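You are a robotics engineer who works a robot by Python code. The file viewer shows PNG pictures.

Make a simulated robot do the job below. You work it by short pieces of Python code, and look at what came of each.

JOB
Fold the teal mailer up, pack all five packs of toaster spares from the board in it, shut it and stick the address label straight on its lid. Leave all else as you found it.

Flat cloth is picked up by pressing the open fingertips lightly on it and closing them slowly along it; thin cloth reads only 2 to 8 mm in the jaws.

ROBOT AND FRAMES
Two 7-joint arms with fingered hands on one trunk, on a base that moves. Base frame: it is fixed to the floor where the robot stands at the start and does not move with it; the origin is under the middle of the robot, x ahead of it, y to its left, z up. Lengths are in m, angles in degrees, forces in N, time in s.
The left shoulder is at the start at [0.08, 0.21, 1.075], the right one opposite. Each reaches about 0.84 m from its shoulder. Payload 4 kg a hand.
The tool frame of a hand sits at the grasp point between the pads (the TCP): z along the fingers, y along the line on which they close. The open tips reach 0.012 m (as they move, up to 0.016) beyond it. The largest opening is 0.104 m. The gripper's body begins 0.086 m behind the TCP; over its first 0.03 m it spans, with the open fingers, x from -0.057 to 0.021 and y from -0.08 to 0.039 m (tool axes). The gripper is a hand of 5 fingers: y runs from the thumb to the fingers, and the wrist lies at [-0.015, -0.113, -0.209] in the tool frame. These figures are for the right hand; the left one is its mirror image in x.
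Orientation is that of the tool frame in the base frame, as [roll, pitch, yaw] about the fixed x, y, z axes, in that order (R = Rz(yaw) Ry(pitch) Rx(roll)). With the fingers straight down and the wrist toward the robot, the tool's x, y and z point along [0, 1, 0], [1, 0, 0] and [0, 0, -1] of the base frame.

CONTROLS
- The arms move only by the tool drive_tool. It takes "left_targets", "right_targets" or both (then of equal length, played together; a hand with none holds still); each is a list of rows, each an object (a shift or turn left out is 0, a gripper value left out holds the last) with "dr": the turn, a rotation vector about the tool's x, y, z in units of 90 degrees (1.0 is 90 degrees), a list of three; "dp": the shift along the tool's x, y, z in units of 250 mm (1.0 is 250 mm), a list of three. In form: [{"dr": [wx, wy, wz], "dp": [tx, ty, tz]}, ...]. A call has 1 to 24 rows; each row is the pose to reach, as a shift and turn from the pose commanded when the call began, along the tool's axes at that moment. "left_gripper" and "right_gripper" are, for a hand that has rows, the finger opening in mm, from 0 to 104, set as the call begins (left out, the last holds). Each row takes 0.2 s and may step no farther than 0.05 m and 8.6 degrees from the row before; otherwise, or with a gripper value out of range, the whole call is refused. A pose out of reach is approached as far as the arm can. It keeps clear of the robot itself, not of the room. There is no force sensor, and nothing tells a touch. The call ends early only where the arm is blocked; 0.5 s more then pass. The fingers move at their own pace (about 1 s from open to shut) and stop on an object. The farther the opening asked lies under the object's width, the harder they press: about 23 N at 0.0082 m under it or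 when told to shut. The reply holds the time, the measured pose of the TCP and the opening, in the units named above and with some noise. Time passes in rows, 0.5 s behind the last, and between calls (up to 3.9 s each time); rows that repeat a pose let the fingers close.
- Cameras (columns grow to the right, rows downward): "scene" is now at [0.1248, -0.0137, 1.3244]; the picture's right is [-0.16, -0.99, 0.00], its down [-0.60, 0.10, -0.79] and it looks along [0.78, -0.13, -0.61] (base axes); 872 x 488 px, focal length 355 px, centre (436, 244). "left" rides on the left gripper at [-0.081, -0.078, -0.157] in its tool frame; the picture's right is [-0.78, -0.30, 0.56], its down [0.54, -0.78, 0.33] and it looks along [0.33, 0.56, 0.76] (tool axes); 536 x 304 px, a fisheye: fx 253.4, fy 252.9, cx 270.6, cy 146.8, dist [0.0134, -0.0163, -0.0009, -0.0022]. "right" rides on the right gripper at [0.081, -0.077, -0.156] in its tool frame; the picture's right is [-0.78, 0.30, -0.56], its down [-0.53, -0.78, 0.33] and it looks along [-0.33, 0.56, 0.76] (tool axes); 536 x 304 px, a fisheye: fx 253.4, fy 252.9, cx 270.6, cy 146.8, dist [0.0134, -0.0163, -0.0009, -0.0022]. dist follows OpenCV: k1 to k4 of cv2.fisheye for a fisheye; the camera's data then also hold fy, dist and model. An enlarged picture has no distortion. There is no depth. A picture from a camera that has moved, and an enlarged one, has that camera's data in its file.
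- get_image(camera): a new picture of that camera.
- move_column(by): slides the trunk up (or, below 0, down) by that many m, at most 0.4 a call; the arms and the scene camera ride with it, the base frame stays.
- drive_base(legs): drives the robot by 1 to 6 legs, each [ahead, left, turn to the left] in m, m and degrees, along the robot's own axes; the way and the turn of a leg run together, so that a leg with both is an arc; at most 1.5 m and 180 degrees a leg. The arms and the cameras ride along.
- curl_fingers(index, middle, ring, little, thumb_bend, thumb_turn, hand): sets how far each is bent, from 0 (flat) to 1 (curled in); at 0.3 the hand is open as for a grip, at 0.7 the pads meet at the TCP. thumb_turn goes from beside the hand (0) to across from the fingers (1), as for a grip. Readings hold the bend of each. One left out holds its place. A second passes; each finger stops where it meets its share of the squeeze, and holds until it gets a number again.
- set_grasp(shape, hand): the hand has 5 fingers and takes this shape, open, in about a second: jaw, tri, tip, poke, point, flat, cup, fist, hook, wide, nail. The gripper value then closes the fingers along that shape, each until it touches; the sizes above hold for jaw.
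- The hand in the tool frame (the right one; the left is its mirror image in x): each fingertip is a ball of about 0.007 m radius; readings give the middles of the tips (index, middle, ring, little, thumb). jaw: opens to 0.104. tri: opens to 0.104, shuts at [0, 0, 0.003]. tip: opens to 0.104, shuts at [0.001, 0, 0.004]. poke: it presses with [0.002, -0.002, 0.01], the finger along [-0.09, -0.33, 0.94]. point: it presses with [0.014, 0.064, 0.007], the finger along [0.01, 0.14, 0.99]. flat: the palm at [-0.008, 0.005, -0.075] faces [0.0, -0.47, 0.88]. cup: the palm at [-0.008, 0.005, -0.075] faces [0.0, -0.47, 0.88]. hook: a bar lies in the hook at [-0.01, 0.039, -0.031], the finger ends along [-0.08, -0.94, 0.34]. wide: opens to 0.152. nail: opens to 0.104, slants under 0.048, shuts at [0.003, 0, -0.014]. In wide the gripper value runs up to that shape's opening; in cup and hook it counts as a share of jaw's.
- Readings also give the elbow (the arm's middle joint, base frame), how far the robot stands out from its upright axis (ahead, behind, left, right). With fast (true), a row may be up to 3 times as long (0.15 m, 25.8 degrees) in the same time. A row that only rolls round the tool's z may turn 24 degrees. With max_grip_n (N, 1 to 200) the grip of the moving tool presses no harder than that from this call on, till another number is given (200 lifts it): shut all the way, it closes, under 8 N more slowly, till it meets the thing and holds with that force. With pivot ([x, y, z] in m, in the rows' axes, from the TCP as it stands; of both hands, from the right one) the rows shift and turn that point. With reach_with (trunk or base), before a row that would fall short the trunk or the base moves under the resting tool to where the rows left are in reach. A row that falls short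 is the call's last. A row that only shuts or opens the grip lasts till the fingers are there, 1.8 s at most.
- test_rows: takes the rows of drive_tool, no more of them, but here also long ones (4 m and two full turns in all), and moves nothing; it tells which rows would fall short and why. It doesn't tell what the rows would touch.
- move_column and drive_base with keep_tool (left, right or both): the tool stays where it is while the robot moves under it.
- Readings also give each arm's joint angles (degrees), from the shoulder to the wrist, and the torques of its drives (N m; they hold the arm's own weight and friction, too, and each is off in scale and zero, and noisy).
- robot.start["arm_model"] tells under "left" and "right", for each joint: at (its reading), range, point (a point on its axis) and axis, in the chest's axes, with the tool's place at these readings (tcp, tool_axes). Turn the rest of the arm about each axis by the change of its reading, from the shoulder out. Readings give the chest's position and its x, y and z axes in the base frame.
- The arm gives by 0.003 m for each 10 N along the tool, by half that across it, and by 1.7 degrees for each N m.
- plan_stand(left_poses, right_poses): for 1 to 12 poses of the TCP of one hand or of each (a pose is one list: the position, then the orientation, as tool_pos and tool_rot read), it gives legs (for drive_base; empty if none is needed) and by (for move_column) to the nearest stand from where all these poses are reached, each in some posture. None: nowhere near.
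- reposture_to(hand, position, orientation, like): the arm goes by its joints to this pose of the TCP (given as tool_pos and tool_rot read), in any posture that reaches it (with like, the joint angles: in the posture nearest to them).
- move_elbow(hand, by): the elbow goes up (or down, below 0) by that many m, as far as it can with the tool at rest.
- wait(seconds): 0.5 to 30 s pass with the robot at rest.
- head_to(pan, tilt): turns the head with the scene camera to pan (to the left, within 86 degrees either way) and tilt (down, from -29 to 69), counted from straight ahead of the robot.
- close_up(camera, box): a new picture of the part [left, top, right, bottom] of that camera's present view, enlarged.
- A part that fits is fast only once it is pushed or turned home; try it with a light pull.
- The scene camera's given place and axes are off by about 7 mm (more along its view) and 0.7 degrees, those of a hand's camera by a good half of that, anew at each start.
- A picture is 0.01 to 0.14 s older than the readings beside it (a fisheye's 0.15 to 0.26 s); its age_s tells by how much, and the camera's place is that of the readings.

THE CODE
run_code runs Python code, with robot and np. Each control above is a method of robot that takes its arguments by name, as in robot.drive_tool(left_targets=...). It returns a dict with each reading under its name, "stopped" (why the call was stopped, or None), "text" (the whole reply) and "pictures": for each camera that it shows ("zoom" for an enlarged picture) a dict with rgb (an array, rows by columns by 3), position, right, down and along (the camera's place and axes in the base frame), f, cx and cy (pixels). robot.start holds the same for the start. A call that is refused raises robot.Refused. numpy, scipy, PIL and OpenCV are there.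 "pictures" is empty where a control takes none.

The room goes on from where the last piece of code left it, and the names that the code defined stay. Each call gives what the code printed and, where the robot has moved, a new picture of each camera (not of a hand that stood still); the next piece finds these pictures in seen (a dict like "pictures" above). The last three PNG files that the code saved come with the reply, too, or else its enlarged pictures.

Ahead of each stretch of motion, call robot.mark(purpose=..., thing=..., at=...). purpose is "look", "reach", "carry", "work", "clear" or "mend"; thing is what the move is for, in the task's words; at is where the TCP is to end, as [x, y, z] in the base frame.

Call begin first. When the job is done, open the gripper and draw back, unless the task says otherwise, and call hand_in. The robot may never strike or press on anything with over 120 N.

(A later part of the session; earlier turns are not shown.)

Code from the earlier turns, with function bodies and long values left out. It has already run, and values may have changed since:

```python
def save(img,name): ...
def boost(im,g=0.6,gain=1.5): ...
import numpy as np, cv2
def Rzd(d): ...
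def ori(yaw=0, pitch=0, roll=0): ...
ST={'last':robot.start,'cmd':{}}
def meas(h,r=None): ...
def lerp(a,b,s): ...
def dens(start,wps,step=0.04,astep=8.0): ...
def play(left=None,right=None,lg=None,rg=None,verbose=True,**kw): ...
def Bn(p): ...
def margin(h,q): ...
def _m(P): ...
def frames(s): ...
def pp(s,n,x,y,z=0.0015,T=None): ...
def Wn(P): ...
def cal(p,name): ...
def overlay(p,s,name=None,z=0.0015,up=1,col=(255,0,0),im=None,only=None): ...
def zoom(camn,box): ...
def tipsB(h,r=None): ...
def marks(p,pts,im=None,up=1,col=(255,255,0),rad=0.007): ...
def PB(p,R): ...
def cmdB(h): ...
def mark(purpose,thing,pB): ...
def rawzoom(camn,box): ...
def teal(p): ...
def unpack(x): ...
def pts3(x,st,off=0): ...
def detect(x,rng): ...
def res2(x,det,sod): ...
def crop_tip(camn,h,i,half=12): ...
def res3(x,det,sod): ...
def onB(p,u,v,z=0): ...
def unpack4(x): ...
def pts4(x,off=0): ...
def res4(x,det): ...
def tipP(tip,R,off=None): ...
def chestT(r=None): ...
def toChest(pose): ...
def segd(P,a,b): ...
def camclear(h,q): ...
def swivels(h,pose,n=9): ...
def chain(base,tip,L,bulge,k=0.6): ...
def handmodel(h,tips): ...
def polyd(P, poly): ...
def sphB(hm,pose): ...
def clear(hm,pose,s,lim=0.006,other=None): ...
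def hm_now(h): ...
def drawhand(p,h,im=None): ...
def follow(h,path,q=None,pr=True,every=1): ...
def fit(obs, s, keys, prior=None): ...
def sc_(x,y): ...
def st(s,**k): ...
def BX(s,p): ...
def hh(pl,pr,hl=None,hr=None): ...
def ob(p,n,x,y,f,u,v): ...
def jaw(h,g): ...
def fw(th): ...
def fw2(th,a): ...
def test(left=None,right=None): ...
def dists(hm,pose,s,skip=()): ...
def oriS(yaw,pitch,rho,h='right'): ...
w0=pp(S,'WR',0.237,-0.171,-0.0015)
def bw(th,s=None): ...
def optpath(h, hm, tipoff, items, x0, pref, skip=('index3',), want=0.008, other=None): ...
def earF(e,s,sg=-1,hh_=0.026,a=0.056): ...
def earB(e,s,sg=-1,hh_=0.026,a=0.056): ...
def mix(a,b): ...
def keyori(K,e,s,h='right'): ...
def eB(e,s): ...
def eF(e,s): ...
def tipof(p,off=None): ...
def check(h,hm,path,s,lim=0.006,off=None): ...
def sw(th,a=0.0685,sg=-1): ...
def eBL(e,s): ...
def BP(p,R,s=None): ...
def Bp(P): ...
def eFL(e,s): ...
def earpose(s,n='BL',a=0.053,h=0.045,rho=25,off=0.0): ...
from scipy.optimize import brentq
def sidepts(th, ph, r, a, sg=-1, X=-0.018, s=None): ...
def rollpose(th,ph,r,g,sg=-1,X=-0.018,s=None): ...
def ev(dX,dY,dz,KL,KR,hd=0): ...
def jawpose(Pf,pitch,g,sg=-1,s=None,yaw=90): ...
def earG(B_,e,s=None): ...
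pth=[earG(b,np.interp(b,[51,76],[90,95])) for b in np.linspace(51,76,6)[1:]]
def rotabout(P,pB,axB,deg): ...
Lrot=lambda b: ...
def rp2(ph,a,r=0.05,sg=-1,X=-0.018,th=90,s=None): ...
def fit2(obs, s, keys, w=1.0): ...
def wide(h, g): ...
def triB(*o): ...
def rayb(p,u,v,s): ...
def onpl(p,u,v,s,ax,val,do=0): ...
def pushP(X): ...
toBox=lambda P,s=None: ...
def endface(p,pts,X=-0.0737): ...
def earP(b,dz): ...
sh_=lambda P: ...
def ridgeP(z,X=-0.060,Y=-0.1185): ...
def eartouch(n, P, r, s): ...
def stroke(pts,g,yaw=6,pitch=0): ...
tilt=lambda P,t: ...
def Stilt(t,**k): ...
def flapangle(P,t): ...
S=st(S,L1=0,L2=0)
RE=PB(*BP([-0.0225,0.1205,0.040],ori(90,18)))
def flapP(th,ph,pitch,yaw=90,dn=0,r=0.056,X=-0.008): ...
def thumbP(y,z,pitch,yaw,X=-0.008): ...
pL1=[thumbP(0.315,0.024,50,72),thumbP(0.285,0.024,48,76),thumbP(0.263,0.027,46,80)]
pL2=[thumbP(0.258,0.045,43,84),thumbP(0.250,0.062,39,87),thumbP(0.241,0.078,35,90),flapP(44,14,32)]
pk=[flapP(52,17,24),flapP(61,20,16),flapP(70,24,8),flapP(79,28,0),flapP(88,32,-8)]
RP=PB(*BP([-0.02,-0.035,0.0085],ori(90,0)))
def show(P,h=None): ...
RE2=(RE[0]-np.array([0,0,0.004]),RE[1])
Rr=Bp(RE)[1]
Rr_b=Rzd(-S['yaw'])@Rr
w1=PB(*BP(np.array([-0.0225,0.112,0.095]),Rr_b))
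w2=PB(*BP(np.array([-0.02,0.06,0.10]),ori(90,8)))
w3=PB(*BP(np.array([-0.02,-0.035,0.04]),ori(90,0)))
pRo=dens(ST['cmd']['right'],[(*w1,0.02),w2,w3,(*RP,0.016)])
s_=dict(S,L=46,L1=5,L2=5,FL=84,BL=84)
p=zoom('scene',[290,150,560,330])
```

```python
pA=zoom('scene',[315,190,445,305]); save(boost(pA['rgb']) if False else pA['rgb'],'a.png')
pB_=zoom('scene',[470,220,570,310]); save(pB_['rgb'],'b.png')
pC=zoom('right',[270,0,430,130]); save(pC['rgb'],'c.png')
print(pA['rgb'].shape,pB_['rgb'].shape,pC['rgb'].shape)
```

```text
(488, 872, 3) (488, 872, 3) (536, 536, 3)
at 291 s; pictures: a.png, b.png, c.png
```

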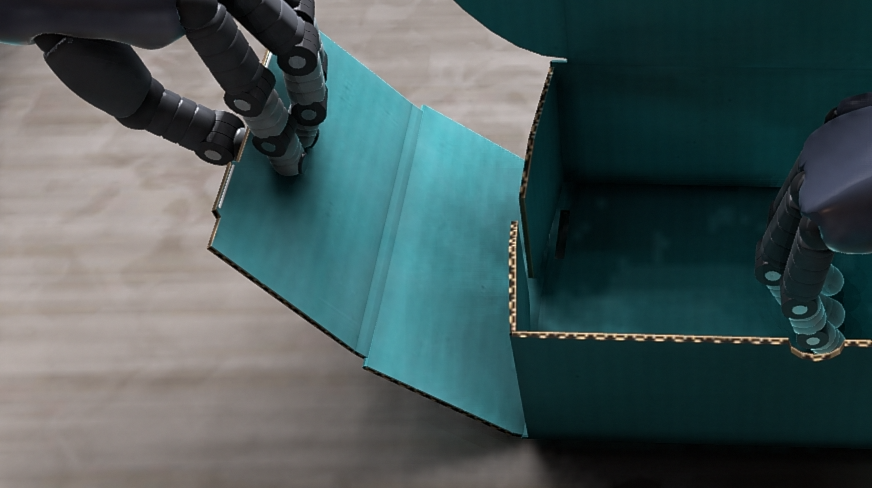

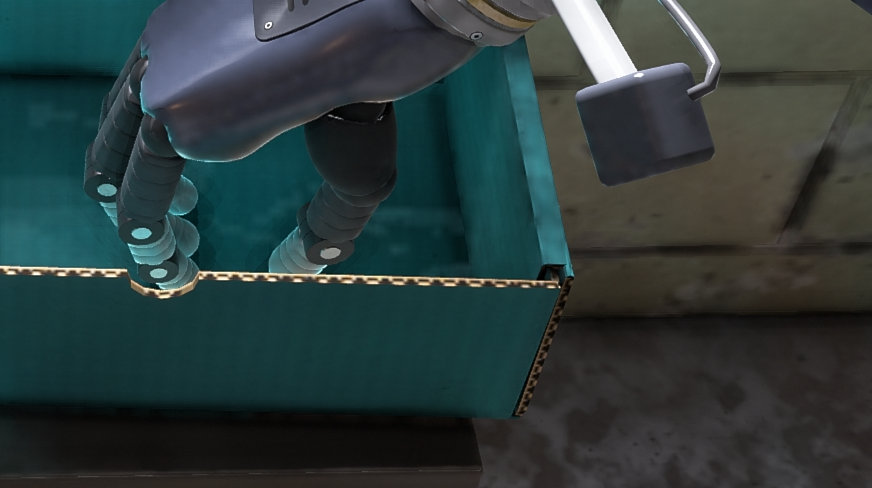

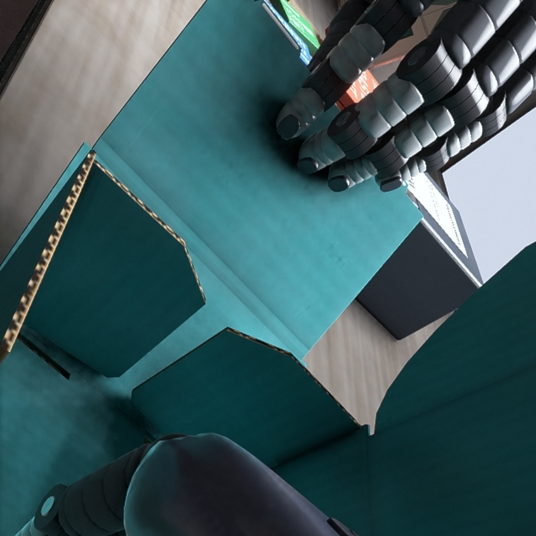

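```python
obs=[ob(pA,'L2',-0.0712,0.2865,1,212,247),ob(pA,'L',-0.0785,0.204,1,366,367),ob(pA,'L',0.0785,0.204,1,425,105),ob(pA,'L',-0.0785,0.1245,1,526,435),
ob(pA,'F',-0.1555,0.1215,0,513,334),ob(pA,'FL',-0.1375,0.1945,0,514,221),ob(pA,'B',0.158,0.1215,0,552,60),ob(pA,'BL',0.1375,0.1945,0,529,276),
ob(pB_,'R',-0.0785,-0.204,-1,573,277),ob(pB_,'R',-0.0785,-0.1245,-1,523,416),ob(pB_,'F',-0.1555,-0.1215,0,558,285),
ob(pC,'F',-0.1555,0.1215,0,93,152),ob(pC,'FL',-0.1375,0.1945,1,205,301),ob(pC,'BL',0.1375,0.1945,1,227,329),ob(pC,'B',0.158,0.1215,1,368,428),ob(pC,'L2',0.0712,0.2865,1,423,211)]
S1=fit2(obs,dict(S,L=41,L1=6,L2=6,FL=85,BL=85),['x','y','yaw','F','B','FL','BL','L','L1'])
save(overlay(pA,S1),'a.png'); save(overlay(pC,S1),'c.png')
```

```text
{'x': -0.0408, 'y': -0.1633, 'yaw': -3.1296, 'F': 87.5323, 'B': 96.1637, 'FL': 81.572, 'BL': 84.424, 'L': 38.552, 'L1': 5.0889} res mm [ -1.7   2.9   0.9   0.8   0.5   0.8   0.9   2.3   1.    2.5  -0.3   3.1   0.1   8.1  -1.3 -20.2   0.2  -0.9   0.1   0.6   0.2   0.7   3.3  -0.5   3.2   0.9
  -9.7   3.7  -0.8  -6.7   3.2   2.6] off [-2.8 -2.5 -5.6 -4.   9.  -0.2]
at 291 s; pictures: a.png, c.png
```

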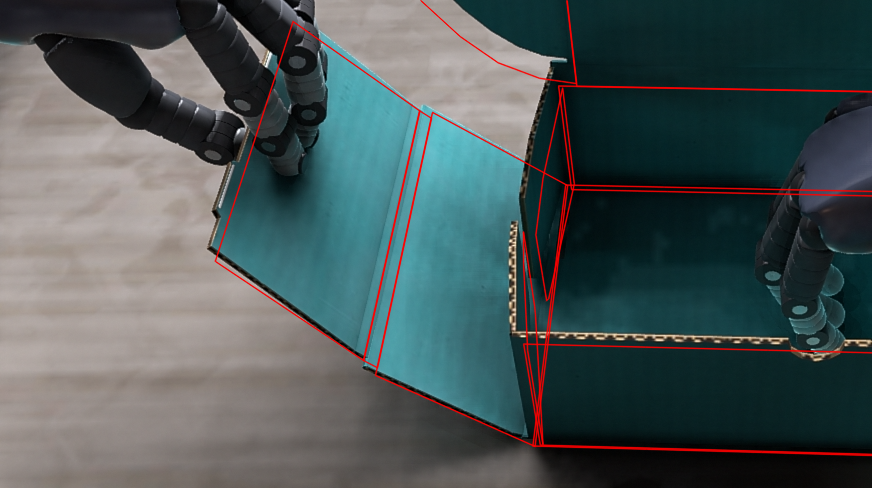

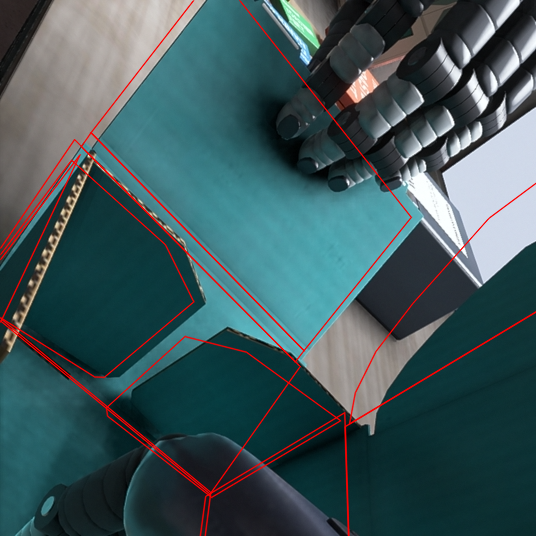

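```python
obs2=[o for i,o in enumerate(obs) if i!=7]+[ob(pA,'BL',0.1375,0.1945,0,522,201)]
S1=fit2(obs2,dict(S,L=41,L1=6,L2=6,FL=85,BL=85),['x','y','yaw','F','B','FL','BL','L','L1'],w=2)
save(overlay(pA,S1),'a.png'); save(overlay(pC,S1),'c.png')
```

```text
{'x': -0.0358, 'y': -0.1589, 'yaw': -3.029, 'F': 87.7337, 'B': 88.2932, 'FL': 82.1929, 'BL': 83.5033, 'L': 38.4624, 'L1': 7.687} res mm [ 0.2  0.2  0.3 -0.8 -0.4 -0.2  0.1  0.4  0.3  0.6 -0.3  1.6  0.  -0.6  0.1 -0.9  0.   0.4  0.1  0.5  0.1 -0.2 -1.   0.7 -0.3  0.8  0.8 -2.6 -0.   1.8 -0.4
 -1. ] off [ 0.5 -0.5 -0.3  0.1  1.4 -1.4]
at 291 s; pictures: a.png, c.png
```

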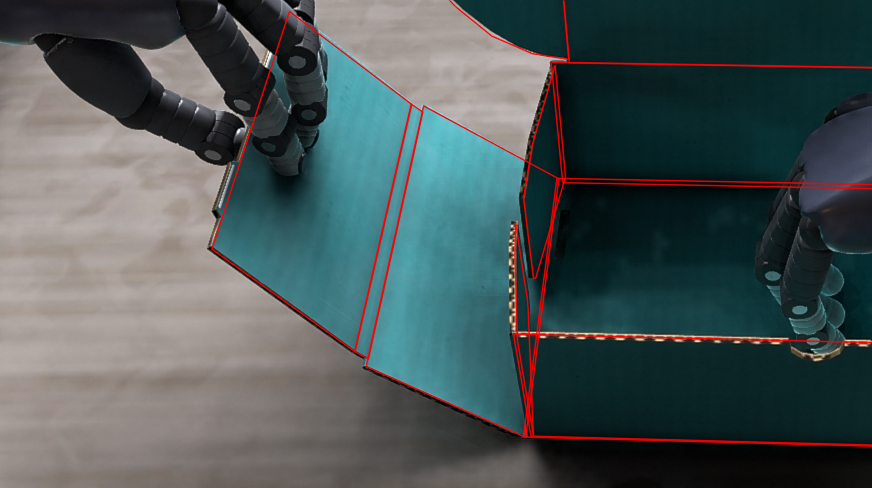

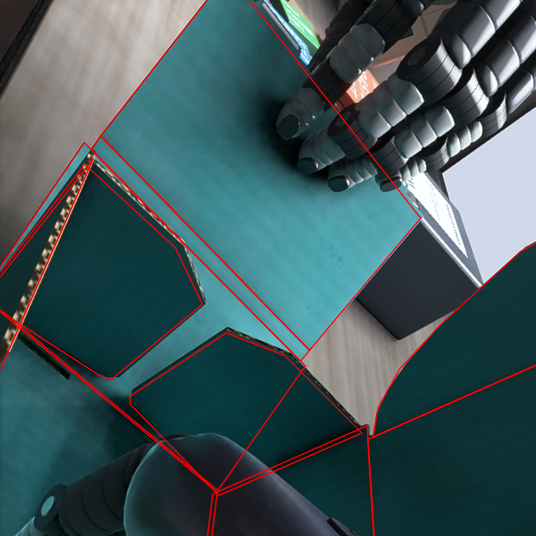

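```python
So=dict(S); S=dict(S1)
def inbox(P,s=None):
    s=s or S; p,R=Bp(P); return toBox(p,s),Rzd(-s['yaw'])@R
def conv(P,s0,s1=None): return PB(*BP(*inbox(P,s0),s1))
print(inbox(ST['cmd']['left']))
pk2=[]
for i,P in enumerate(pk):
    a=conv(P,So); pk2.append(lerp(P,a,min(1,(i+1)/3)))
for P in pk2: print(np.round(inbox(P)[0],4),np.round(inbox(P)[1][:,2],2))
# way back, sliding off the edge
def fing(y,z,pitch,g,yaw=90,X=-0.004): return jawpose(np.array([X,y,z]),pitch,g,1,None,yaw)
g=60
wp=[fing(0.105,0.158,5,g),fing(0.150,0.182,15,g),fing(0.205,0.170,28,g,86),fing(0.250,0.135,40,g,80),fing(0.272,0.100,50,g,75),fing(0.266,0.076,54,g,72)]
ths=[72,50,38,38,38,38]
pb=dens(pk2[-1],[(*w,0.05) for w in wp])
print(len(pb))
for w,th in zip(wp,ths):
    print(np.round(inbox(w)[0],3),clear(jaw('left',g),w,dict(S,L=th,L1=2,L2=2),0.012))
follow('left',pk2+pb)
test(left=pk2+pb)
```

```text
(array([-0.0059,  0.2193,  0.109 ]), array([[ 0.9999, -0.0111, -0.0069],
       [-0.013 , -0.848 , -0.5299],
       [ 0.    ,  0.5299, -0.848 ]]))
[-0.0067  0.1987  0.1218] [-0.   -0.41 -0.91]
[-0.0075  0.1741  0.1321] [-0.   -0.28 -0.96]
[-0.008   0.1471  0.1381] [ 0.   -0.14 -0.99]
[-0.008   0.1214  0.1391] [ 0.  0. -1.]
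[-0.008   0.0962  0.1353] [-0.    0.14 -0.99]
11
[-0.004  0.142  0.159] L2:thumb3:3
[-0.004  0.187  0.176] 
[-0.006  0.239  0.156] 
[-0.009  0.28   0.114] 
[-0.011  0.298  0.074] 
[-0.012  0.29   0.048] bench:thumb2:7
0 [ 36.  69. -57.  54. 114. -91. -77.] e0 cam0.065 elbow [-0.29  0.29  0.19]
1 [ 35.  74. -64.  60. 113. -87. -70.] e0 cam0.076 elbow [-0.28  0.29  0.22]
2 [ 31.  80. -68.  62. 111. -84. -63.] e0 cam0.084 elbow [-0.26  0.28  0.25]
3 [ 26.  85. -73.  63. 108. -83. -57.] e0 cam0.090 elbow [-0.25  0.26  0.28]
4 [ 20.  89. -77.  61. 105. -83. -51.] e0 cam0.094 elbow [-0.23  0.23  0.3 ]
5 [ 25.  87. -74.  62. 109. -83. -56.] e0 cam0.090 elbow [-0.24  0.25  0.29]
6 [ 29.  85. -70.  61. 113. -84. -61.] e0 cam0.085 elbow [-0.25  0.27  0.28]
7 [ 33.  83. -68.  60. 116. -86. -65.] e0 cam0.080 elbow [-0.26  0.29  0.27]
8 [ 36.  82. -66.  57. 119. -88. -69.] e0 cam0.074 elbow [-0.27  0.3   0.26]
9 [ 40.  77. -63.  57. 121. -89. -73.] e0 cam0.070 elbow [-0.29  0.31  0.24]
10 [ 43.  73. -61.  54. 123. -91. -77.] e0 cam0.066 elbow [-0.31  0.31  0.21]
11 [ 46.  68. -58.  52. 124. -91. -81.] e0 cam0.063 elbow [-0.33  0.32  0.19]
12 [ 47.  63. -55.  49. 124. -93. -86.] e0 cam0.060 elbow [-0.34  0.31  0.16]
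13 [ 48.  58. -53.  46. 125. -93. -90.] e0 cam0.059 elbow [-0.35  0.3   0.14]
14 [ 48.  55. -49.  42. 125. -95. -94.] e0 cam0.057 elbow [-0.36  0.3   0.13]
15 [ 47.  49. -46.  41. 124. -93. -98.] e0 cam0.061 elbow [-0.37  0.28  0.11]
every row is in reach
left fingertips at the last pose, as now bent (base frame): [[0.604, 0.095, 0.804], [0.617, 0.106, 0.805], [0.627, 0.118, 0.807], [0.634, 0.135, 0.817], [0.603, 0.104, 0.795]]
at 291 s; pictures: scene
```

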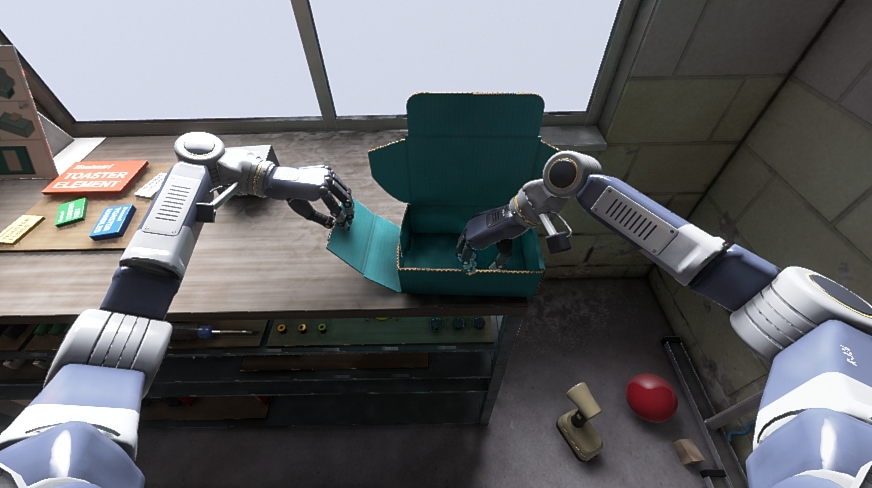

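```python
mark('work','left side flap of the mailer',Bn(pk2[-1][0]))
r=play(left=pk2,tol=0.008)
p=zoom('scene',[330,150,560,320]); save(overlay(p,dict(S,L=88,L1=8,L2=8,FL=90,BL=90),only=['FL','BL','L','L2','F']),'a.png')
print([np.round(toBox(t),4) for t in tipsB('left')])
```

```text
left err mm (bench axes) [ 1.1 -3.2  3.1] deg 0.4 gap 0.0002 q [16.2, 82.5, -63.8, 60.4, 92.4, -90.5, -50.0]
[array([-0.0117,  0.095 ,  0.1372]), array([0.0045, 0.0953, 0.1354]), array([0.0208, 0.0942, 0.1383]), array([0.0365, 0.0893, 0.1503]), array([-0.0065,  0.1063,  0.1393])]
at 293 s; pictures: scene, left, a.png
```

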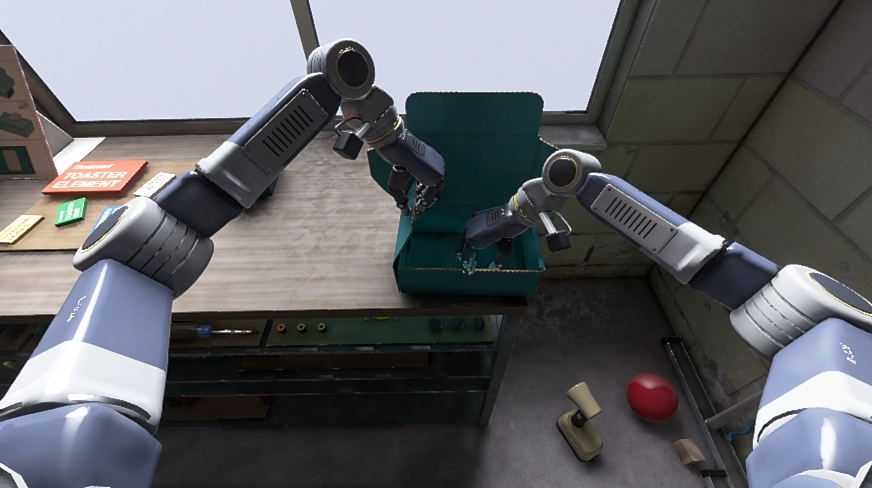

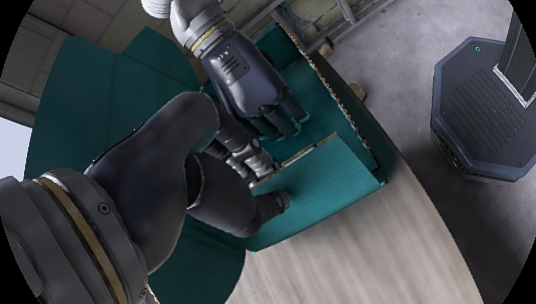

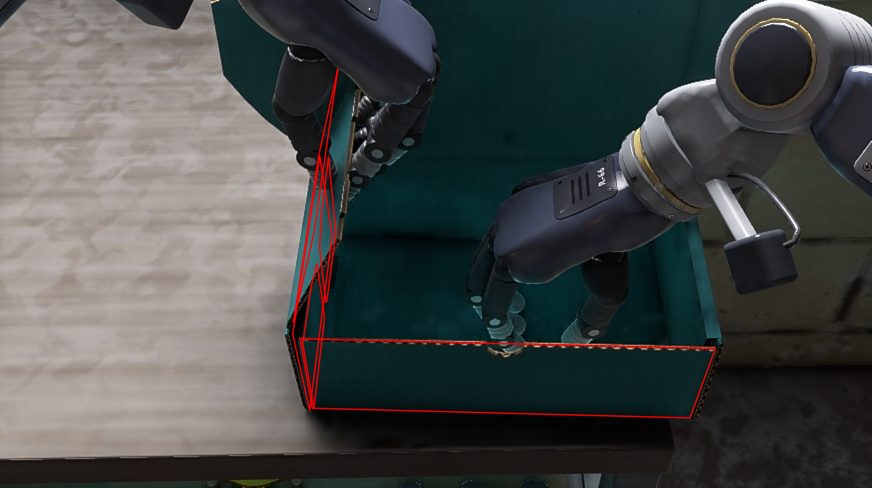

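```python
pb=dens(ST['cmd']['left'],[(*w,0.05) for w in wp[:5]])
mark('reach','outer face of the left flap',Bn(wp[5][0]))
r=play(left=[ST['cmd']['left']]+pb,lg=60,tol=0.009)
pA=zoom('scene',[300,180,445,305]); save(overlay(pA,dict(S,L=38,L1=2,L2=2),only=['FL','BL','L','L2','F']),'a.png')
print([np.round(toBox(t),4) for t in tipsB('left')])
```

```text
left err mm (bench axes) [-1.3  1.  -0.7] deg 0.2 gap 0.0606 q [45.5, 52.3, -39.8, 43.1, 117.3, -97.2, -92.0]
[array([-0.0111,  0.2718,  0.0993]), array([0.0054, 0.2756, 0.099 ]), array([0.021 , 0.2823, 0.1019]), array([0.0328, 0.295 , 0.1109]), array([-0.0179,  0.3196,  0.0418])]
at 298 s; pictures: scene, left, a.png
```

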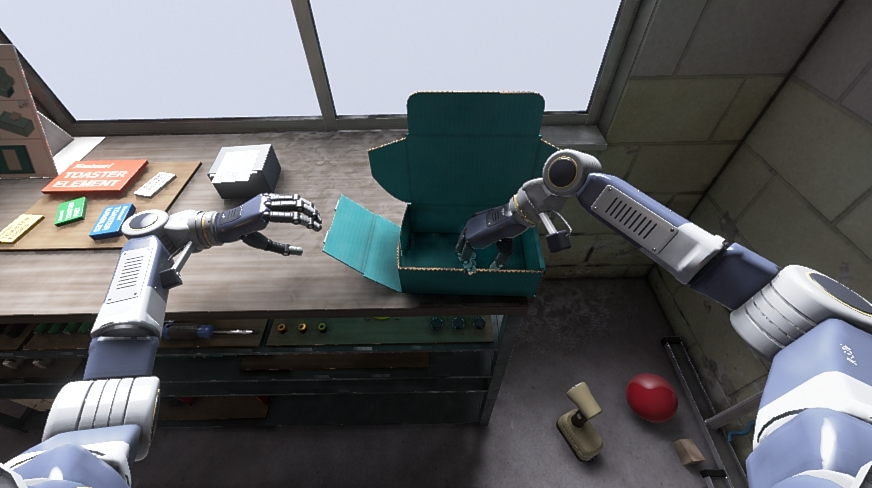

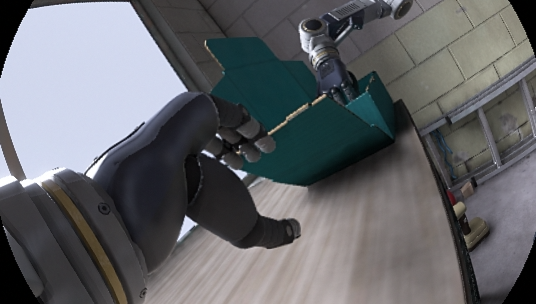

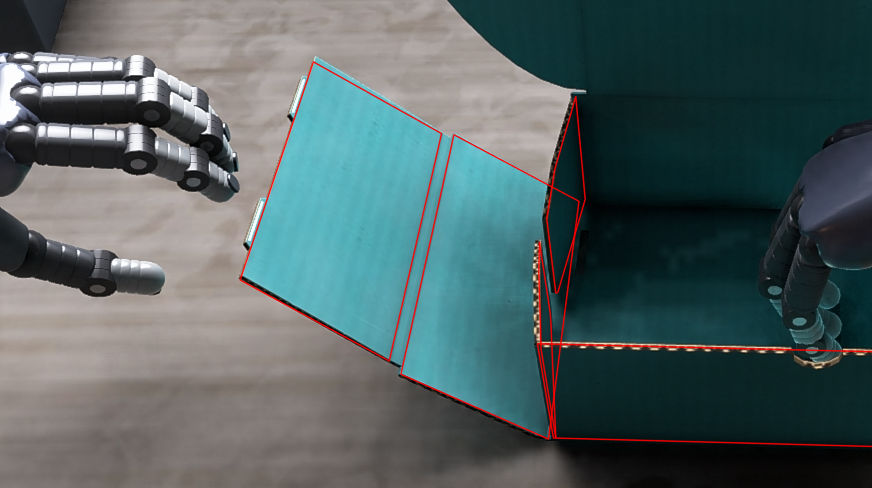

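```python
S.update(L=38,L1=2,L2=2)
Xl=-0.004
st1=[]
for th,pit,yw in [(40,54,76),(48,54,80),(58,54,85),(68,54,90),(78,54,90),(88,54,90)]:
    ph=4+0.8*(th-38); Pf,_=sidepts(th,ph,0.052,0,1,Xl); P=jawpose(Pf,pit,70,1,None,yw); st1.append((P,th,ph))
    print(th,ph,np.round(Pf,3),np.round(inbox(P)[0],3),clear(jaw('left',70),P,dict(S,L=th,L1=ph/2,L2=ph/2),0.003))
st2=[]
for ph,g_ in [(58,70),(74,70),(90,70),(106,70),(122,52),(130,52),(138,40),(146,40),(154,27),(162,27)]:
    P,a,pit=rollpose(90,ph,0.05,g_,1,Xl); st2.append((P,ph,g_))
    print(ph,g_,round(a,3),round(pit,1),np.round(inbox(P)[0],3),clear(jaw('left',g_),P,dict(S,L=90,L1=ph/2,L2=ph/2,FL=90,BL=90),0.003,other=(hm_now('right'),meas('right'))))
w0=fing(0.258,0.076,54,70,74)
print(clear(jaw('left',70),w0,S,0.012))
pth=dens(ST['cmd']['left'],[(*w0,0.03)]+[(*p[0],0.035) for p in st1]+[(*p[0],0.03) for p in st2[:4]])
follow('left',pth); test(left=pth)
```

```text
40 5.6 [-0.004  0.231  0.088] [-0.011  0.258  0.056] L2:middle2:-9
48 12.0 [-0.004  0.214  0.106] [-0.009  0.241  0.074] L2:middle2:-5
58 20.0 [-0.004  0.187  0.124] [-0.006  0.215  0.092] L2:index3:-0
68 28.0 [-0.004  0.157  0.134] [-0.004  0.185  0.102] L2:middle3:-0
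78 36.0 [-0.004  0.126  0.136] [-0.004  0.154  0.105] L2:middle3:-0
88 44.0 [-0.004  0.095  0.131] [-0.004  0.123  0.1  ] L2:middle3:-0
58 70 0.051 53.1 [-0.004  0.111  0.089] L:thumb3:1 L2:middle3:-0
74 70 0.046 45.3 [-0.004  0.106  0.081] L:thumb3:1 L2:middle3:-0
90 70 0.038 40.2 [-0.004  0.103  0.07 ] L:thumb3:1 L2:middle3:-0
106 70 0.024 39.0 [-0.004  0.102  0.056] L:thumb3:1 L2:middle3:-0
122 52 0.041 19.3 [-0.004  0.102  0.057] L:thumb3:0 L2:middle3:-0
130 52 0.027 25.7 [-0.004  0.104  0.047] L:thumb3:1 L2:middle3:-0
Traceback (most recent call last):
  File "code205", line 9, in <module>
    P,a,pit=rollpose(90,ph,0.05,g_,1,Xl); st2.append((P,ph,g_))
            ~~~~~~~~^^^^^^^^^^^^^^^^^^^^
  File "code100", line 12, in rollpose
    a=brentq(lambda a:np.linalg.norm(np.subtract(*sidepts(th,ph,r,a,sg,X)))-D,-0.1,0.0786 if ph<110 else max(0.0,sidepts(th,ph,r,0,sg,X)[0][2]))
ValueError: f(a) and f(b) must have different signs
at 298 s; pictures: none, as the robot has not moved
```

```python
for ph,a in [(114,0.028),(122,0.032),(130,0.033),(138,0.032),(146,0.03),(154,0.028),(162,0.026),(170,0.025),(180,0.025)]:
    P,g_,pit=rp2(ph,a,0.05,1,Xl)
    print(ph,a,round(g_,1),round(pit,1),np.round(inbox(P)[0],4),clear(jaw('left',max(0,g_)),P,dict(S,L=90,L1=ph/2,L2=ph/2,FL=90,BL=90),0.003,other=(hm_now('right'),meas('right'))), 'edge',np.round(pp(dict(L=90,L1=ph/2,L2=ph/2),'L2',0,0.2878,0),4))
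w0=fing(0.258,0.076,54,70,74)
print(clear(jaw('left',70),w0,S,0.012))
pth=dens(ST['cmd']['left'],[(*w0,0.03)]+[(*p[0],0.035) for p in st1]+[(*p[0],0.03) for p in st2[:4]])
follow('left',pth); test(left=pth)
```

```text
114 0.028 62.7 33.0 [-0.004   0.1023  0.0543] L:thumb3:1 L2:middle3:0 edge [0.     0.045  0.0517]
122 0.032 55.5 26.2 [-0.004   0.1028  0.0529] L:thumb3:1 L2:middle3:0 edge [0.     0.05   0.0415]
130 0.033 49.7 21.1 [-0.004   0.1039  0.0501] L:thumb3:1 L2:middle3:0 edge [0.     0.0562 0.0322]
138 0.032 44.4 17.6 [-0.004   0.1056  0.0464] L:thumb3:0 L2:middle3:0 edge [0.     0.0637 0.0238]
146 0.03 39.0 15.3 [-0.004   0.1077  0.0426] L:thumb3:0 L2:middle3:0 edge [0.     0.0722 0.0165]
154 0.028 33.1 13.5 [-0.004   0.1102  0.0391] L:thumb3:0 L2:middle3:0 edge [0.     0.0817 0.0105]
162 0.026 26.8 12.4 [-0.004   0.1131  0.036 ] L:thumb3:0 L2:middle3:0 edge [0.     0.0918 0.0059]
170 0.025 20.1 10.8 [-0.004   0.1162  0.0338] L:thumb3:0 L2:index3:-0 edge [0.     0.1025 0.0028]
180 0.025 11.2 8.0 [-0.004   0.1202  0.0323] L:thumb3:0 L2:index3:-0 edge [0.     0.1162 0.001 ]
L2:middle2:11 bench:thumb3:-0
0 [ 45.  52. -43.  40. 121. -96. -96.] e0 cam0.056 elbow [-0.36  0.28  0.11]
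1 [ 45.  50. -44.  38. 123. -96. -99.] e0 cam0.058 elbow [-0.36  0.27  0.11]
2 [ 43.  49. -44.  43. 123. -94. -96.] e0 cam0.060 elbow [-0.36  0.27  0.1 ]
3 [ 40.  52. -44.  42. 124. -95. -95.] e0 cam0.057 elbow [-0.34  0.27  0.11]
4 [ 36.  55. -44.  41. 126. -96. -93.] e0 cam0.054 elbow [-0.32  0.26  0.12]
5 [ 31.  57. -44.  38. 127. -98. -93.] e0 cam0.051 elbow [-0.3   0.25  0.14]
6 [ 29.  55. -43.  42. 125. -94. -91.] e0 cam0.058 elbow [-0.3   0.24  0.13]
7 [ 26.  53. -41.  45. 123. -91. -90.] e0 cam0.063 elbow [-0.31  0.22  0.12]
8 [ 24.  51. -40.  45. 121. -90. -91.] e0 cam0.065 elbow [-0.31  0.21  0.11]
9 [ 25.  53. -44.  49. 116. -87. -87.] e0 cam0.070 elbow [-0.3   0.22  0.12]
10 [ 26.  54. -47.  51. 113. -85. -85.] e0 cam0.073 elbow [-0.3   0.22  0.12]
11 [ 25.  54. -48.  50. 112. -84. -87.] e0 cam0.074 elbow [-0.3   0.22  0.12]
every row is in reach
left fingertips at the last pose, as now bent (base frame): [[0.705, -0.097, 0.835], [0.72, -0.09, 0.835], [0.734, -0.08, 0.839], [0.744, -0.069, 0.849], [0.684, -0.041, 0.789]]
at 298 s; pictures: scene
```

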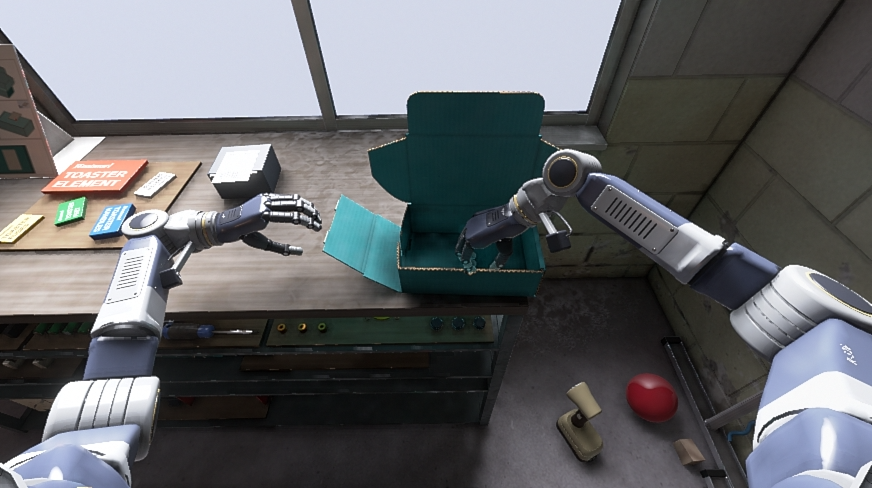

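```python
g=60
st1=[]
for th,pit,yw in [(41,54,76),(49,54,80),(58,54,85),(68,54,90),(78,53,90),(88,51,90)]:
    ph=4+0.8*(th-38); Pf,_=sidepts(th,ph,0.052,0,1,Xl); P=jawpose(Pf,pit,g,1,None,yw); st1.append(P)
    print(th,np.round(inbox(P)[0],3),clear(jaw('left',g),P,dict(S,L=th,L1=ph/2,L2=ph/2),0.004))
st2=[]
for ph in [58,74,90,104,114]:
    P,a,pit=rollpose(90,ph,0.05,g,1,Xl); st2.append(P)
    print(ph,round(a,3),round(pit,1),np.round(inbox(P)[0],3),clear(jaw('left',g),P,dict(S,L=90,L1=ph/2,L2=ph/2,FL=90,BL=90),0.004,other=(hm_now('right'),meas('right'))))
w0=fing(0.258,0.077,54,g,74); print(clear(jaw('left',g),w0,S,0.012))
pth=dens(ST['cmd']['left'],[(*w0,0.03)]+[(*p,0.035) for p in st1]+[(*p,0.03) for p in st2[:3]])
mark('work','left side of the mailer, rolled over the ears',Bn(pth[-1][0]))
r=play(left=pth,tol=0.009)
pA=zoom('scene',[350,170,520,310]); save(overlay(pA,dict(S,L=90,L1=45,L2=45,FL=90,BL=90),only=['FL','BL','L','L2','F']),'a.png')
print([np.round(toBox(t),4) for t in tipsB('left')])
```

```text
41 [-0.01   0.253  0.063] L2:index2:-9
49 [-0.008  0.236  0.081] L2:middle2:-6
58 [-0.006  0.212  0.096] L2:middle2:-2
68 [-0.004  0.182  0.106] L2:middle3:-0
78 [-0.004  0.151  0.109] L2:middle3:-0
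88 [-0.004  0.122  0.105] L2:middle3:-0
58 0.064 47.2 [-0.004  0.11   0.096] L:thumb3:1 L2:middle3:-0
74 0.061 37.2 [-0.004  0.105  0.089] L:thumb3:1 L2:middle3:-0
90 0.055 30.1 [-0.004  0.102  0.079] L:thumb3:1 L2:middle3:-0
104 0.044 28.1 [-0.004  0.101  0.067] L:thumb3:1 L2:middle3:0
114 0.033 29.7 [-0.004  0.102  0.057] L:thumb3:1 L2:middle3:0
L2:middle2:9 bench:thumb2:8
left err mm (bench axes) [ 0.9 -1.7  1.1] deg 0.4 gap 0.0613 q [26.5, 58.6, -51.3, 57.0, 107.7, -82.7, -76.3]
[array([-0.009 ,  0.0669,  0.0953]), array([0.0079, 0.0659, 0.0955]), array([0.0248, 0.0676, 0.0982]), array([0.0396, 0.0732, 0.1097]), array([-0.003 ,  0.1317,  0.0576])]
at 300 s; pictures: scene, left, a.png
```

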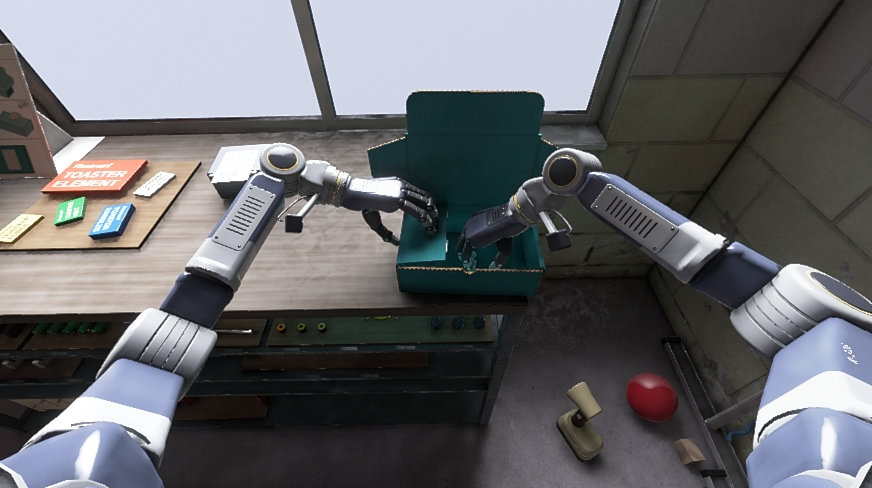

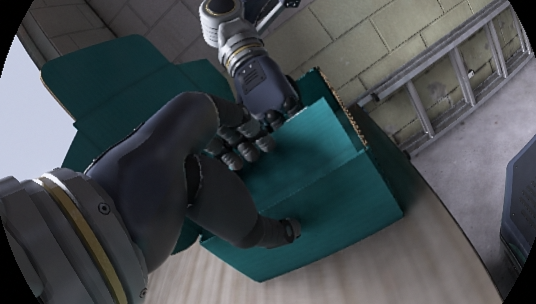

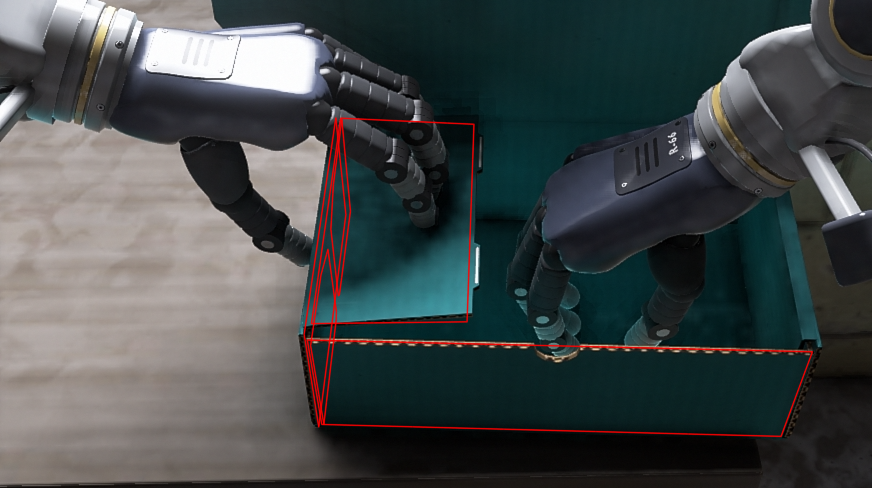

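```python
def rg_(ph,g_,r=0.05):
    a=brentq(lambda a: rp2(ph,a,r,1,Xl)[1]-g_,0.0,sidepts(90,ph,r,0,1,Xl)[0][2]-0.0015)
    return rp2(ph,a,r,1,Xl)
r=play(left=st2[3:],tol=0.009)
for (phs,aa,g_) in [((122,130),(0.032,0.033),51),((138,146),(0.032,0.03),40),((154,162),(0.028,0.026),27)]:
    pth=[]
    for ph,a in zip(phs,aa):
        P,gg,pit=rp2(ph,a,0.05,1,Xl); pth.append(P)
    r=play(left=pth,lg=g_,tol=0.009)
    print([np.round(toBox(t),4) for t in tipsB('left')])
pA=zoom('scene',[370,190,480,310]); save(overlay(pA,dict(S,L=90,L1=81,L2=81,FL=90,BL=90),only=['L','L2','F']),'a.png')
pC=zoom('right',[270,0,430,130]); save(pC['rgb'],'c.png')
```

```text
left err mm (bench axes) [-0.9 -0.9  1.1] deg 0.2 gap 0.0611 q [26.3, 56.5, -51.5, 56.0, 106.4, -82.0, -78.8]
left err mm (bench axes) [ 1.2 -0.8  0.6] deg 0.2 gap 0.0482 q [25.6, 59.5, -54.6, 57.9, 100.9, -81.4, -74.0]
[array([-0.0089,  0.0722,  0.0588]), array([0.0078, 0.0716, 0.059 ]), array([0.0249, 0.0755, 0.0616]), array([0.0395, 0.0814, 0.0715]), array([-0.0023,  0.1302,  0.0371])]
left err mm (bench axes) [ 1.2 -0.2  1.4] deg 0.3 gap 0.0415 q [25.6, 61.7, -58.1, 58.8, 98.6, -80.7, -71.5]
[array([-0.0085,  0.0792,  0.0478]), array([0.0087, 0.079 , 0.0489]), array([0.0254, 0.0795, 0.0512]), array([0.039 , 0.0852, 0.0626]), array([-0.0028,  0.1317,  0.0353])]
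left err mm (bench axes) [-0.   1.1  0.3] deg 0.3 gap 0.0312 q [25.6, 62.3, -59.2, 58.8, 96.8, -80.9, -70.6]
[array([-0.0108,  0.0945,  0.0375]), array([0.0062, 0.0932, 0.038 ]), array([0.0239, 0.09  , 0.0418]), array([0.0383, 0.0948, 0.0534]), array([-0.0047,  0.1303,  0.0309])]
at 305 s; pictures: scene, left, a.png, c.png
```

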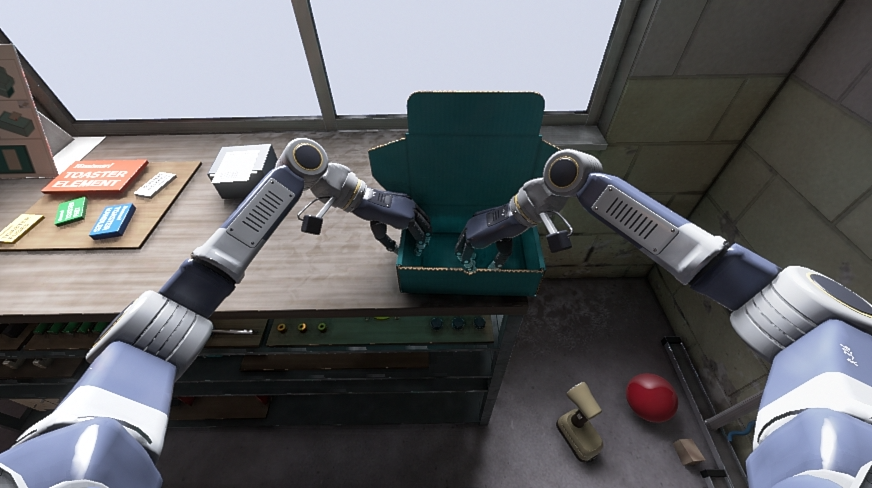

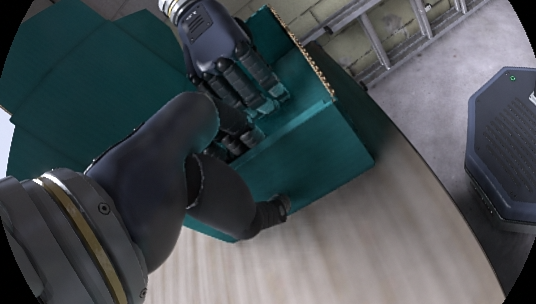

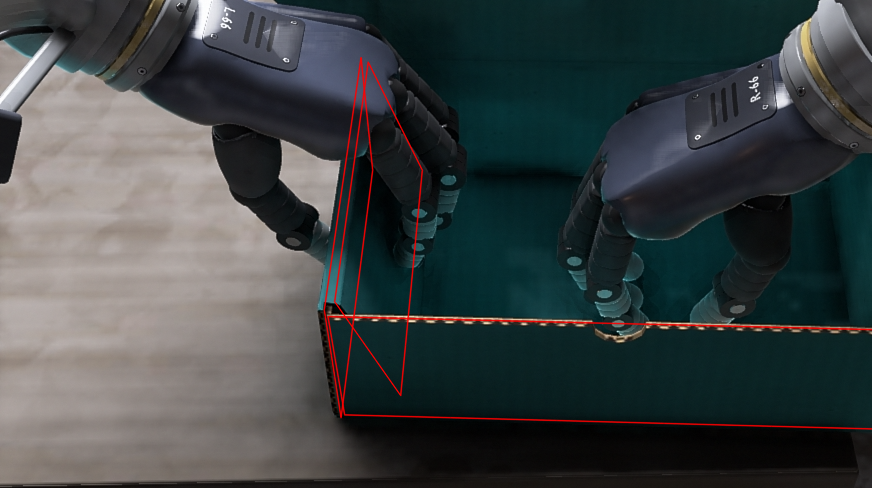

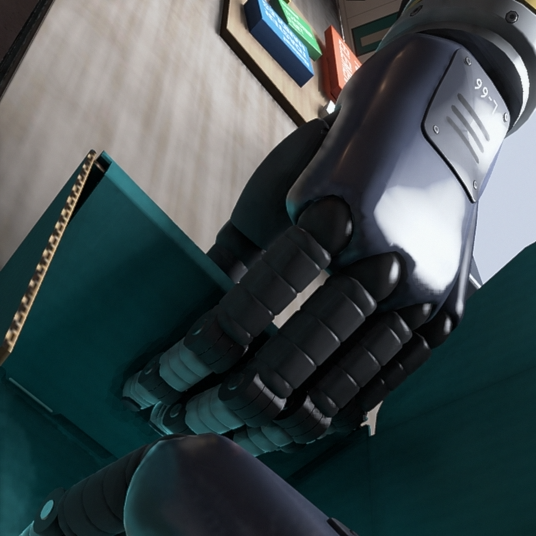

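```python
sL=dict(S,L=90,L1=90,L2=90,FL=90,BL=90)
for z in (0.017,0.022,0.027):
  for pit in (-4,0,4,8,12):
    P=PB(*BP(np.array([Xl,0.1195,z]),ori(-90,pit)))
    hm=jaw('left',8); idx=[i for i,n in enumerate(hm[2]) if not n.endswith('3')]
    hm2=(hm[0][idx],hm[1][idx],[hm[2][i] for i in idx])
    print(z,pit,clear(hm2,P,sL,0.008),'|',clear(hm,P,sL,0.002))
```

```text
0.017 -4 base:middle2:8 L1:palm:6 L2:palm:6 | base:middle3:2 FL:thumb3:2 L:thumb3:-1 L2:middle3:-2
0.017 0 L:palm:7 L1:palm:5 L2:palm:5 | FL:thumb3:2 L:thumb3:-2 L2:index3:-1
0.017 4 BL:little1:8 L:palm:5 L1:little1:2 L2:little1:2 | FL:thumb3:1 L:thumb3:-2 L1:little1:2 L2:index3:-1
0.017 8 BL:little1:5 L:little1:3 L1:little1:-1 L2:little1:-1 | FL:thumb3:1 L:thumb3:-2 L1:little1:-1 L2:little1:-1
0.017 12 BL:little1:1 L:little1:0 L1:little1:-4 L2:little1:-4 | FL:thumb3:1 BL:little1:1 L:thumb3:-2 L1:little1:-4 L2:little1:-4
0.022 -4  | FL:thumb3:2 L:thumb3:-1 L2:middle3:-2
0.022 0 L1:little1:8 L2:little1:8 | FL:thumb3:2 L:thumb3:-2 L2:index3:-1
0.022 4 L1:little1:5 L2:little1:5 | FL:thumb3:1 L:thumb3:-2 L2:index3:-1
0.022 8 BL:little1:8 L:little1:7 L1:little1:2 L2:little1:2 | FL:thumb3:1 L:thumb3:-2 L1:little1:2 L2:index3:-1
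0.022 12 BL:little1:5 L:little1:4 L1:little1:-1 L2:little1:-1 | FL:thumb3:1 L:thumb3:-2 L1:little1:-1 L2:little3:-2
0.027 -4  | FL:thumb3:2 L:thumb3:-1 L2:middle3:-2
0.027 0  | FL:thumb3:2 L:thumb3:-2 L2:index3:-1
0.027 4 L1:little1:7 L2:little1:7 | FL:thumb3:1 L:thumb3:-2 L2:index3:-1
0.027 8 L1:little1:5 L2:little1:5 | FL:thumb3:1 L:thumb3:-2 L2:index3:-1
0.027 12 L:little1:7 L1:little1:3 L2:little1:3 | FL:thumb3:1 L:thumb3:-2 L2:little3:-2
at 305 s; pictures: none, as the robot has not moved
```

```python
PL=PB(*BP(np.array([Xl,0.1195,0.020]),ori(-90,0)))
c0=ST['cmd']['left']
pth=[lerp(c0,PL,t) for t in (0.2,0.4,0.6,0.8,1.0)]
r=play(left=pth,lg=0,tol=0.009)
if r['left_finger_gap']>0.011: r=play(left=[PL],lg=0,tol=0.009)
print([np.round(toBox(t),4) for t in tipsB('left')])
pA=zoom('scene',[380,235,440,300]); save(pA['rgb'],'a.png')
pC=zoom('right',[260,20,350,110]); save(pC['rgb'],'c.png')
pD=zoom('left',[280,60,380,160]); save(pD['rgb'],'d.png')
```

```text
SHORT ['left'] []
left [ 0.3 -5.3 16.9] [22.6, 66.7, -63.2, 59.8, 90.3, -81.6, -64.0]
Traceback (most recent call last):
  File "code210", line 4, in <module>
    r=play(left=pth,lg=0,tol=0.009)
RuntimeError: fell short
at 306 s; pictures: scene, left
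```

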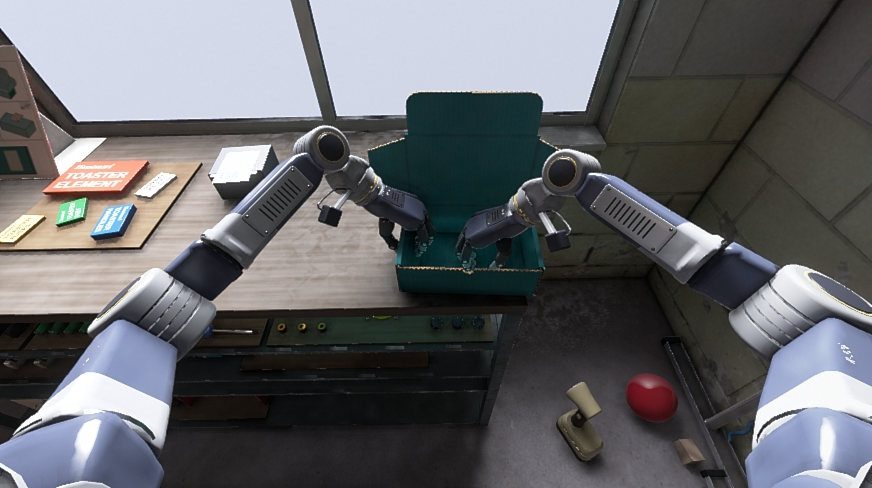

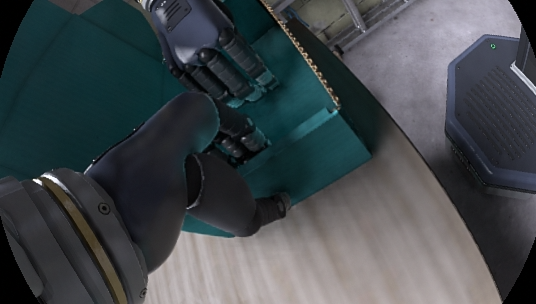

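```python
print([np.round(toBox(t),4) for t in tipsB('left')], ST['last']['left_finger_gap'])
pA=zoom('scene',[380,235,440,300]); save(pA['rgb'],'a.png')
pC=zoom('right',[255,20,355,120]); save(boost(pC['rgb']),'c.png')
pD=zoom('left',[280,60,380,160]); save(pD['rgb'],'d.png')
```

```text
[array([-0.0089,  0.0969,  0.0348]), array([0.0075, 0.0965, 0.0346]), array([0.0237, 0.0962, 0.0374]), array([0.0385, 0.0971, 0.0503]), array([-0.004 ,  0.1303,  0.0345])] 0.0242
at 306 s; pictures: a.png, c.png, d.png
```

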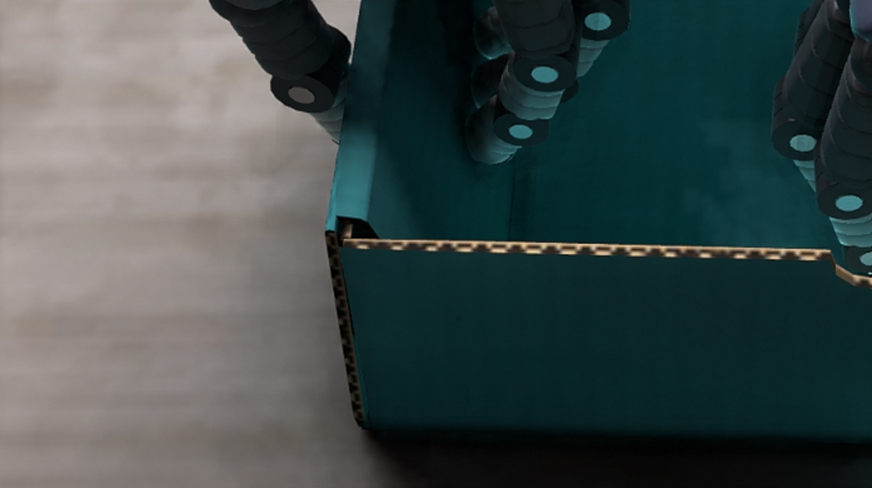

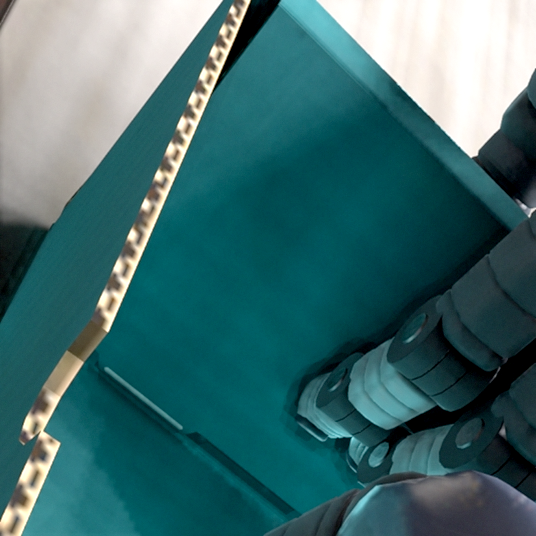

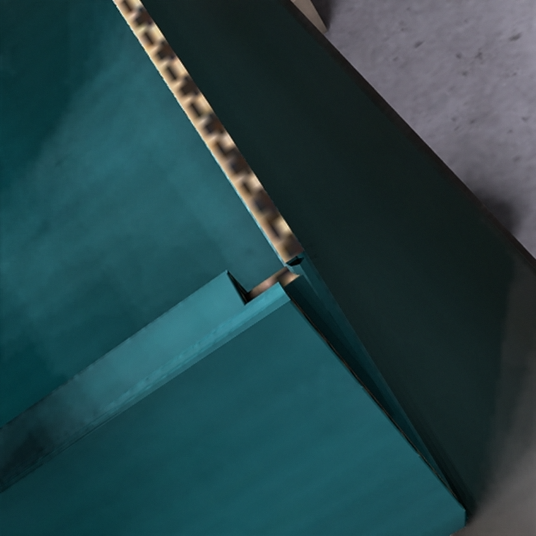

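```python
mark('mend','left side of the mailer',BX(S,[Xl,0.1195,0.04]))
P1=PB(*BP(np.array([Xl,0.116,0.040]),ori(-90,2)))
P2=PB(*BP(np.array([Xl,0.1195,0.040]),ori(-90,2)))
r=play(left=[lerp(ST['cmd']['left'],P1,0.7),P1],tol=0.012)
r=play(left=[P2],lg=0,tol=0.012)
print([np.round(toBox(t),4) for t in tipsB('left')], ST['last']['left_finger_gap'])
pA=zoom('scene',[380,235,440,300]); save(pA['rgb'],'a.png')
pC=zoom('right',[255,20,355,120]); save(boost(pC['rgb']),'c.png')
pD=zoom('left',[280,60,380,160]); save(pD['rgb'],'d.png')
```

```text
left err mm (bench axes) [-0.9 -0.7 -0.8] deg 0.0 gap 0.0204 q [23.3, 66.4, -62.3, 61.2, 90.4, -82.3, -63.2]
left err mm (bench axes) [-0.2 -1.  -0.9] deg 0.0 gap 0.0206 q [24.0, 66.7, -63.6, 61.0, 91.5, -81.7, -63.8]
[array([-0.0109,  0.101 ,  0.0372]), array([0.0069, 0.101 , 0.0371]), array([0.0231, 0.1014, 0.0393]), array([0.0399, 0.1041, 0.0522]), array([-0.0046,  0.1339,  0.0368])] 0.0206
at 309 s; pictures: scene, left, a.png, c.png, d.png
```

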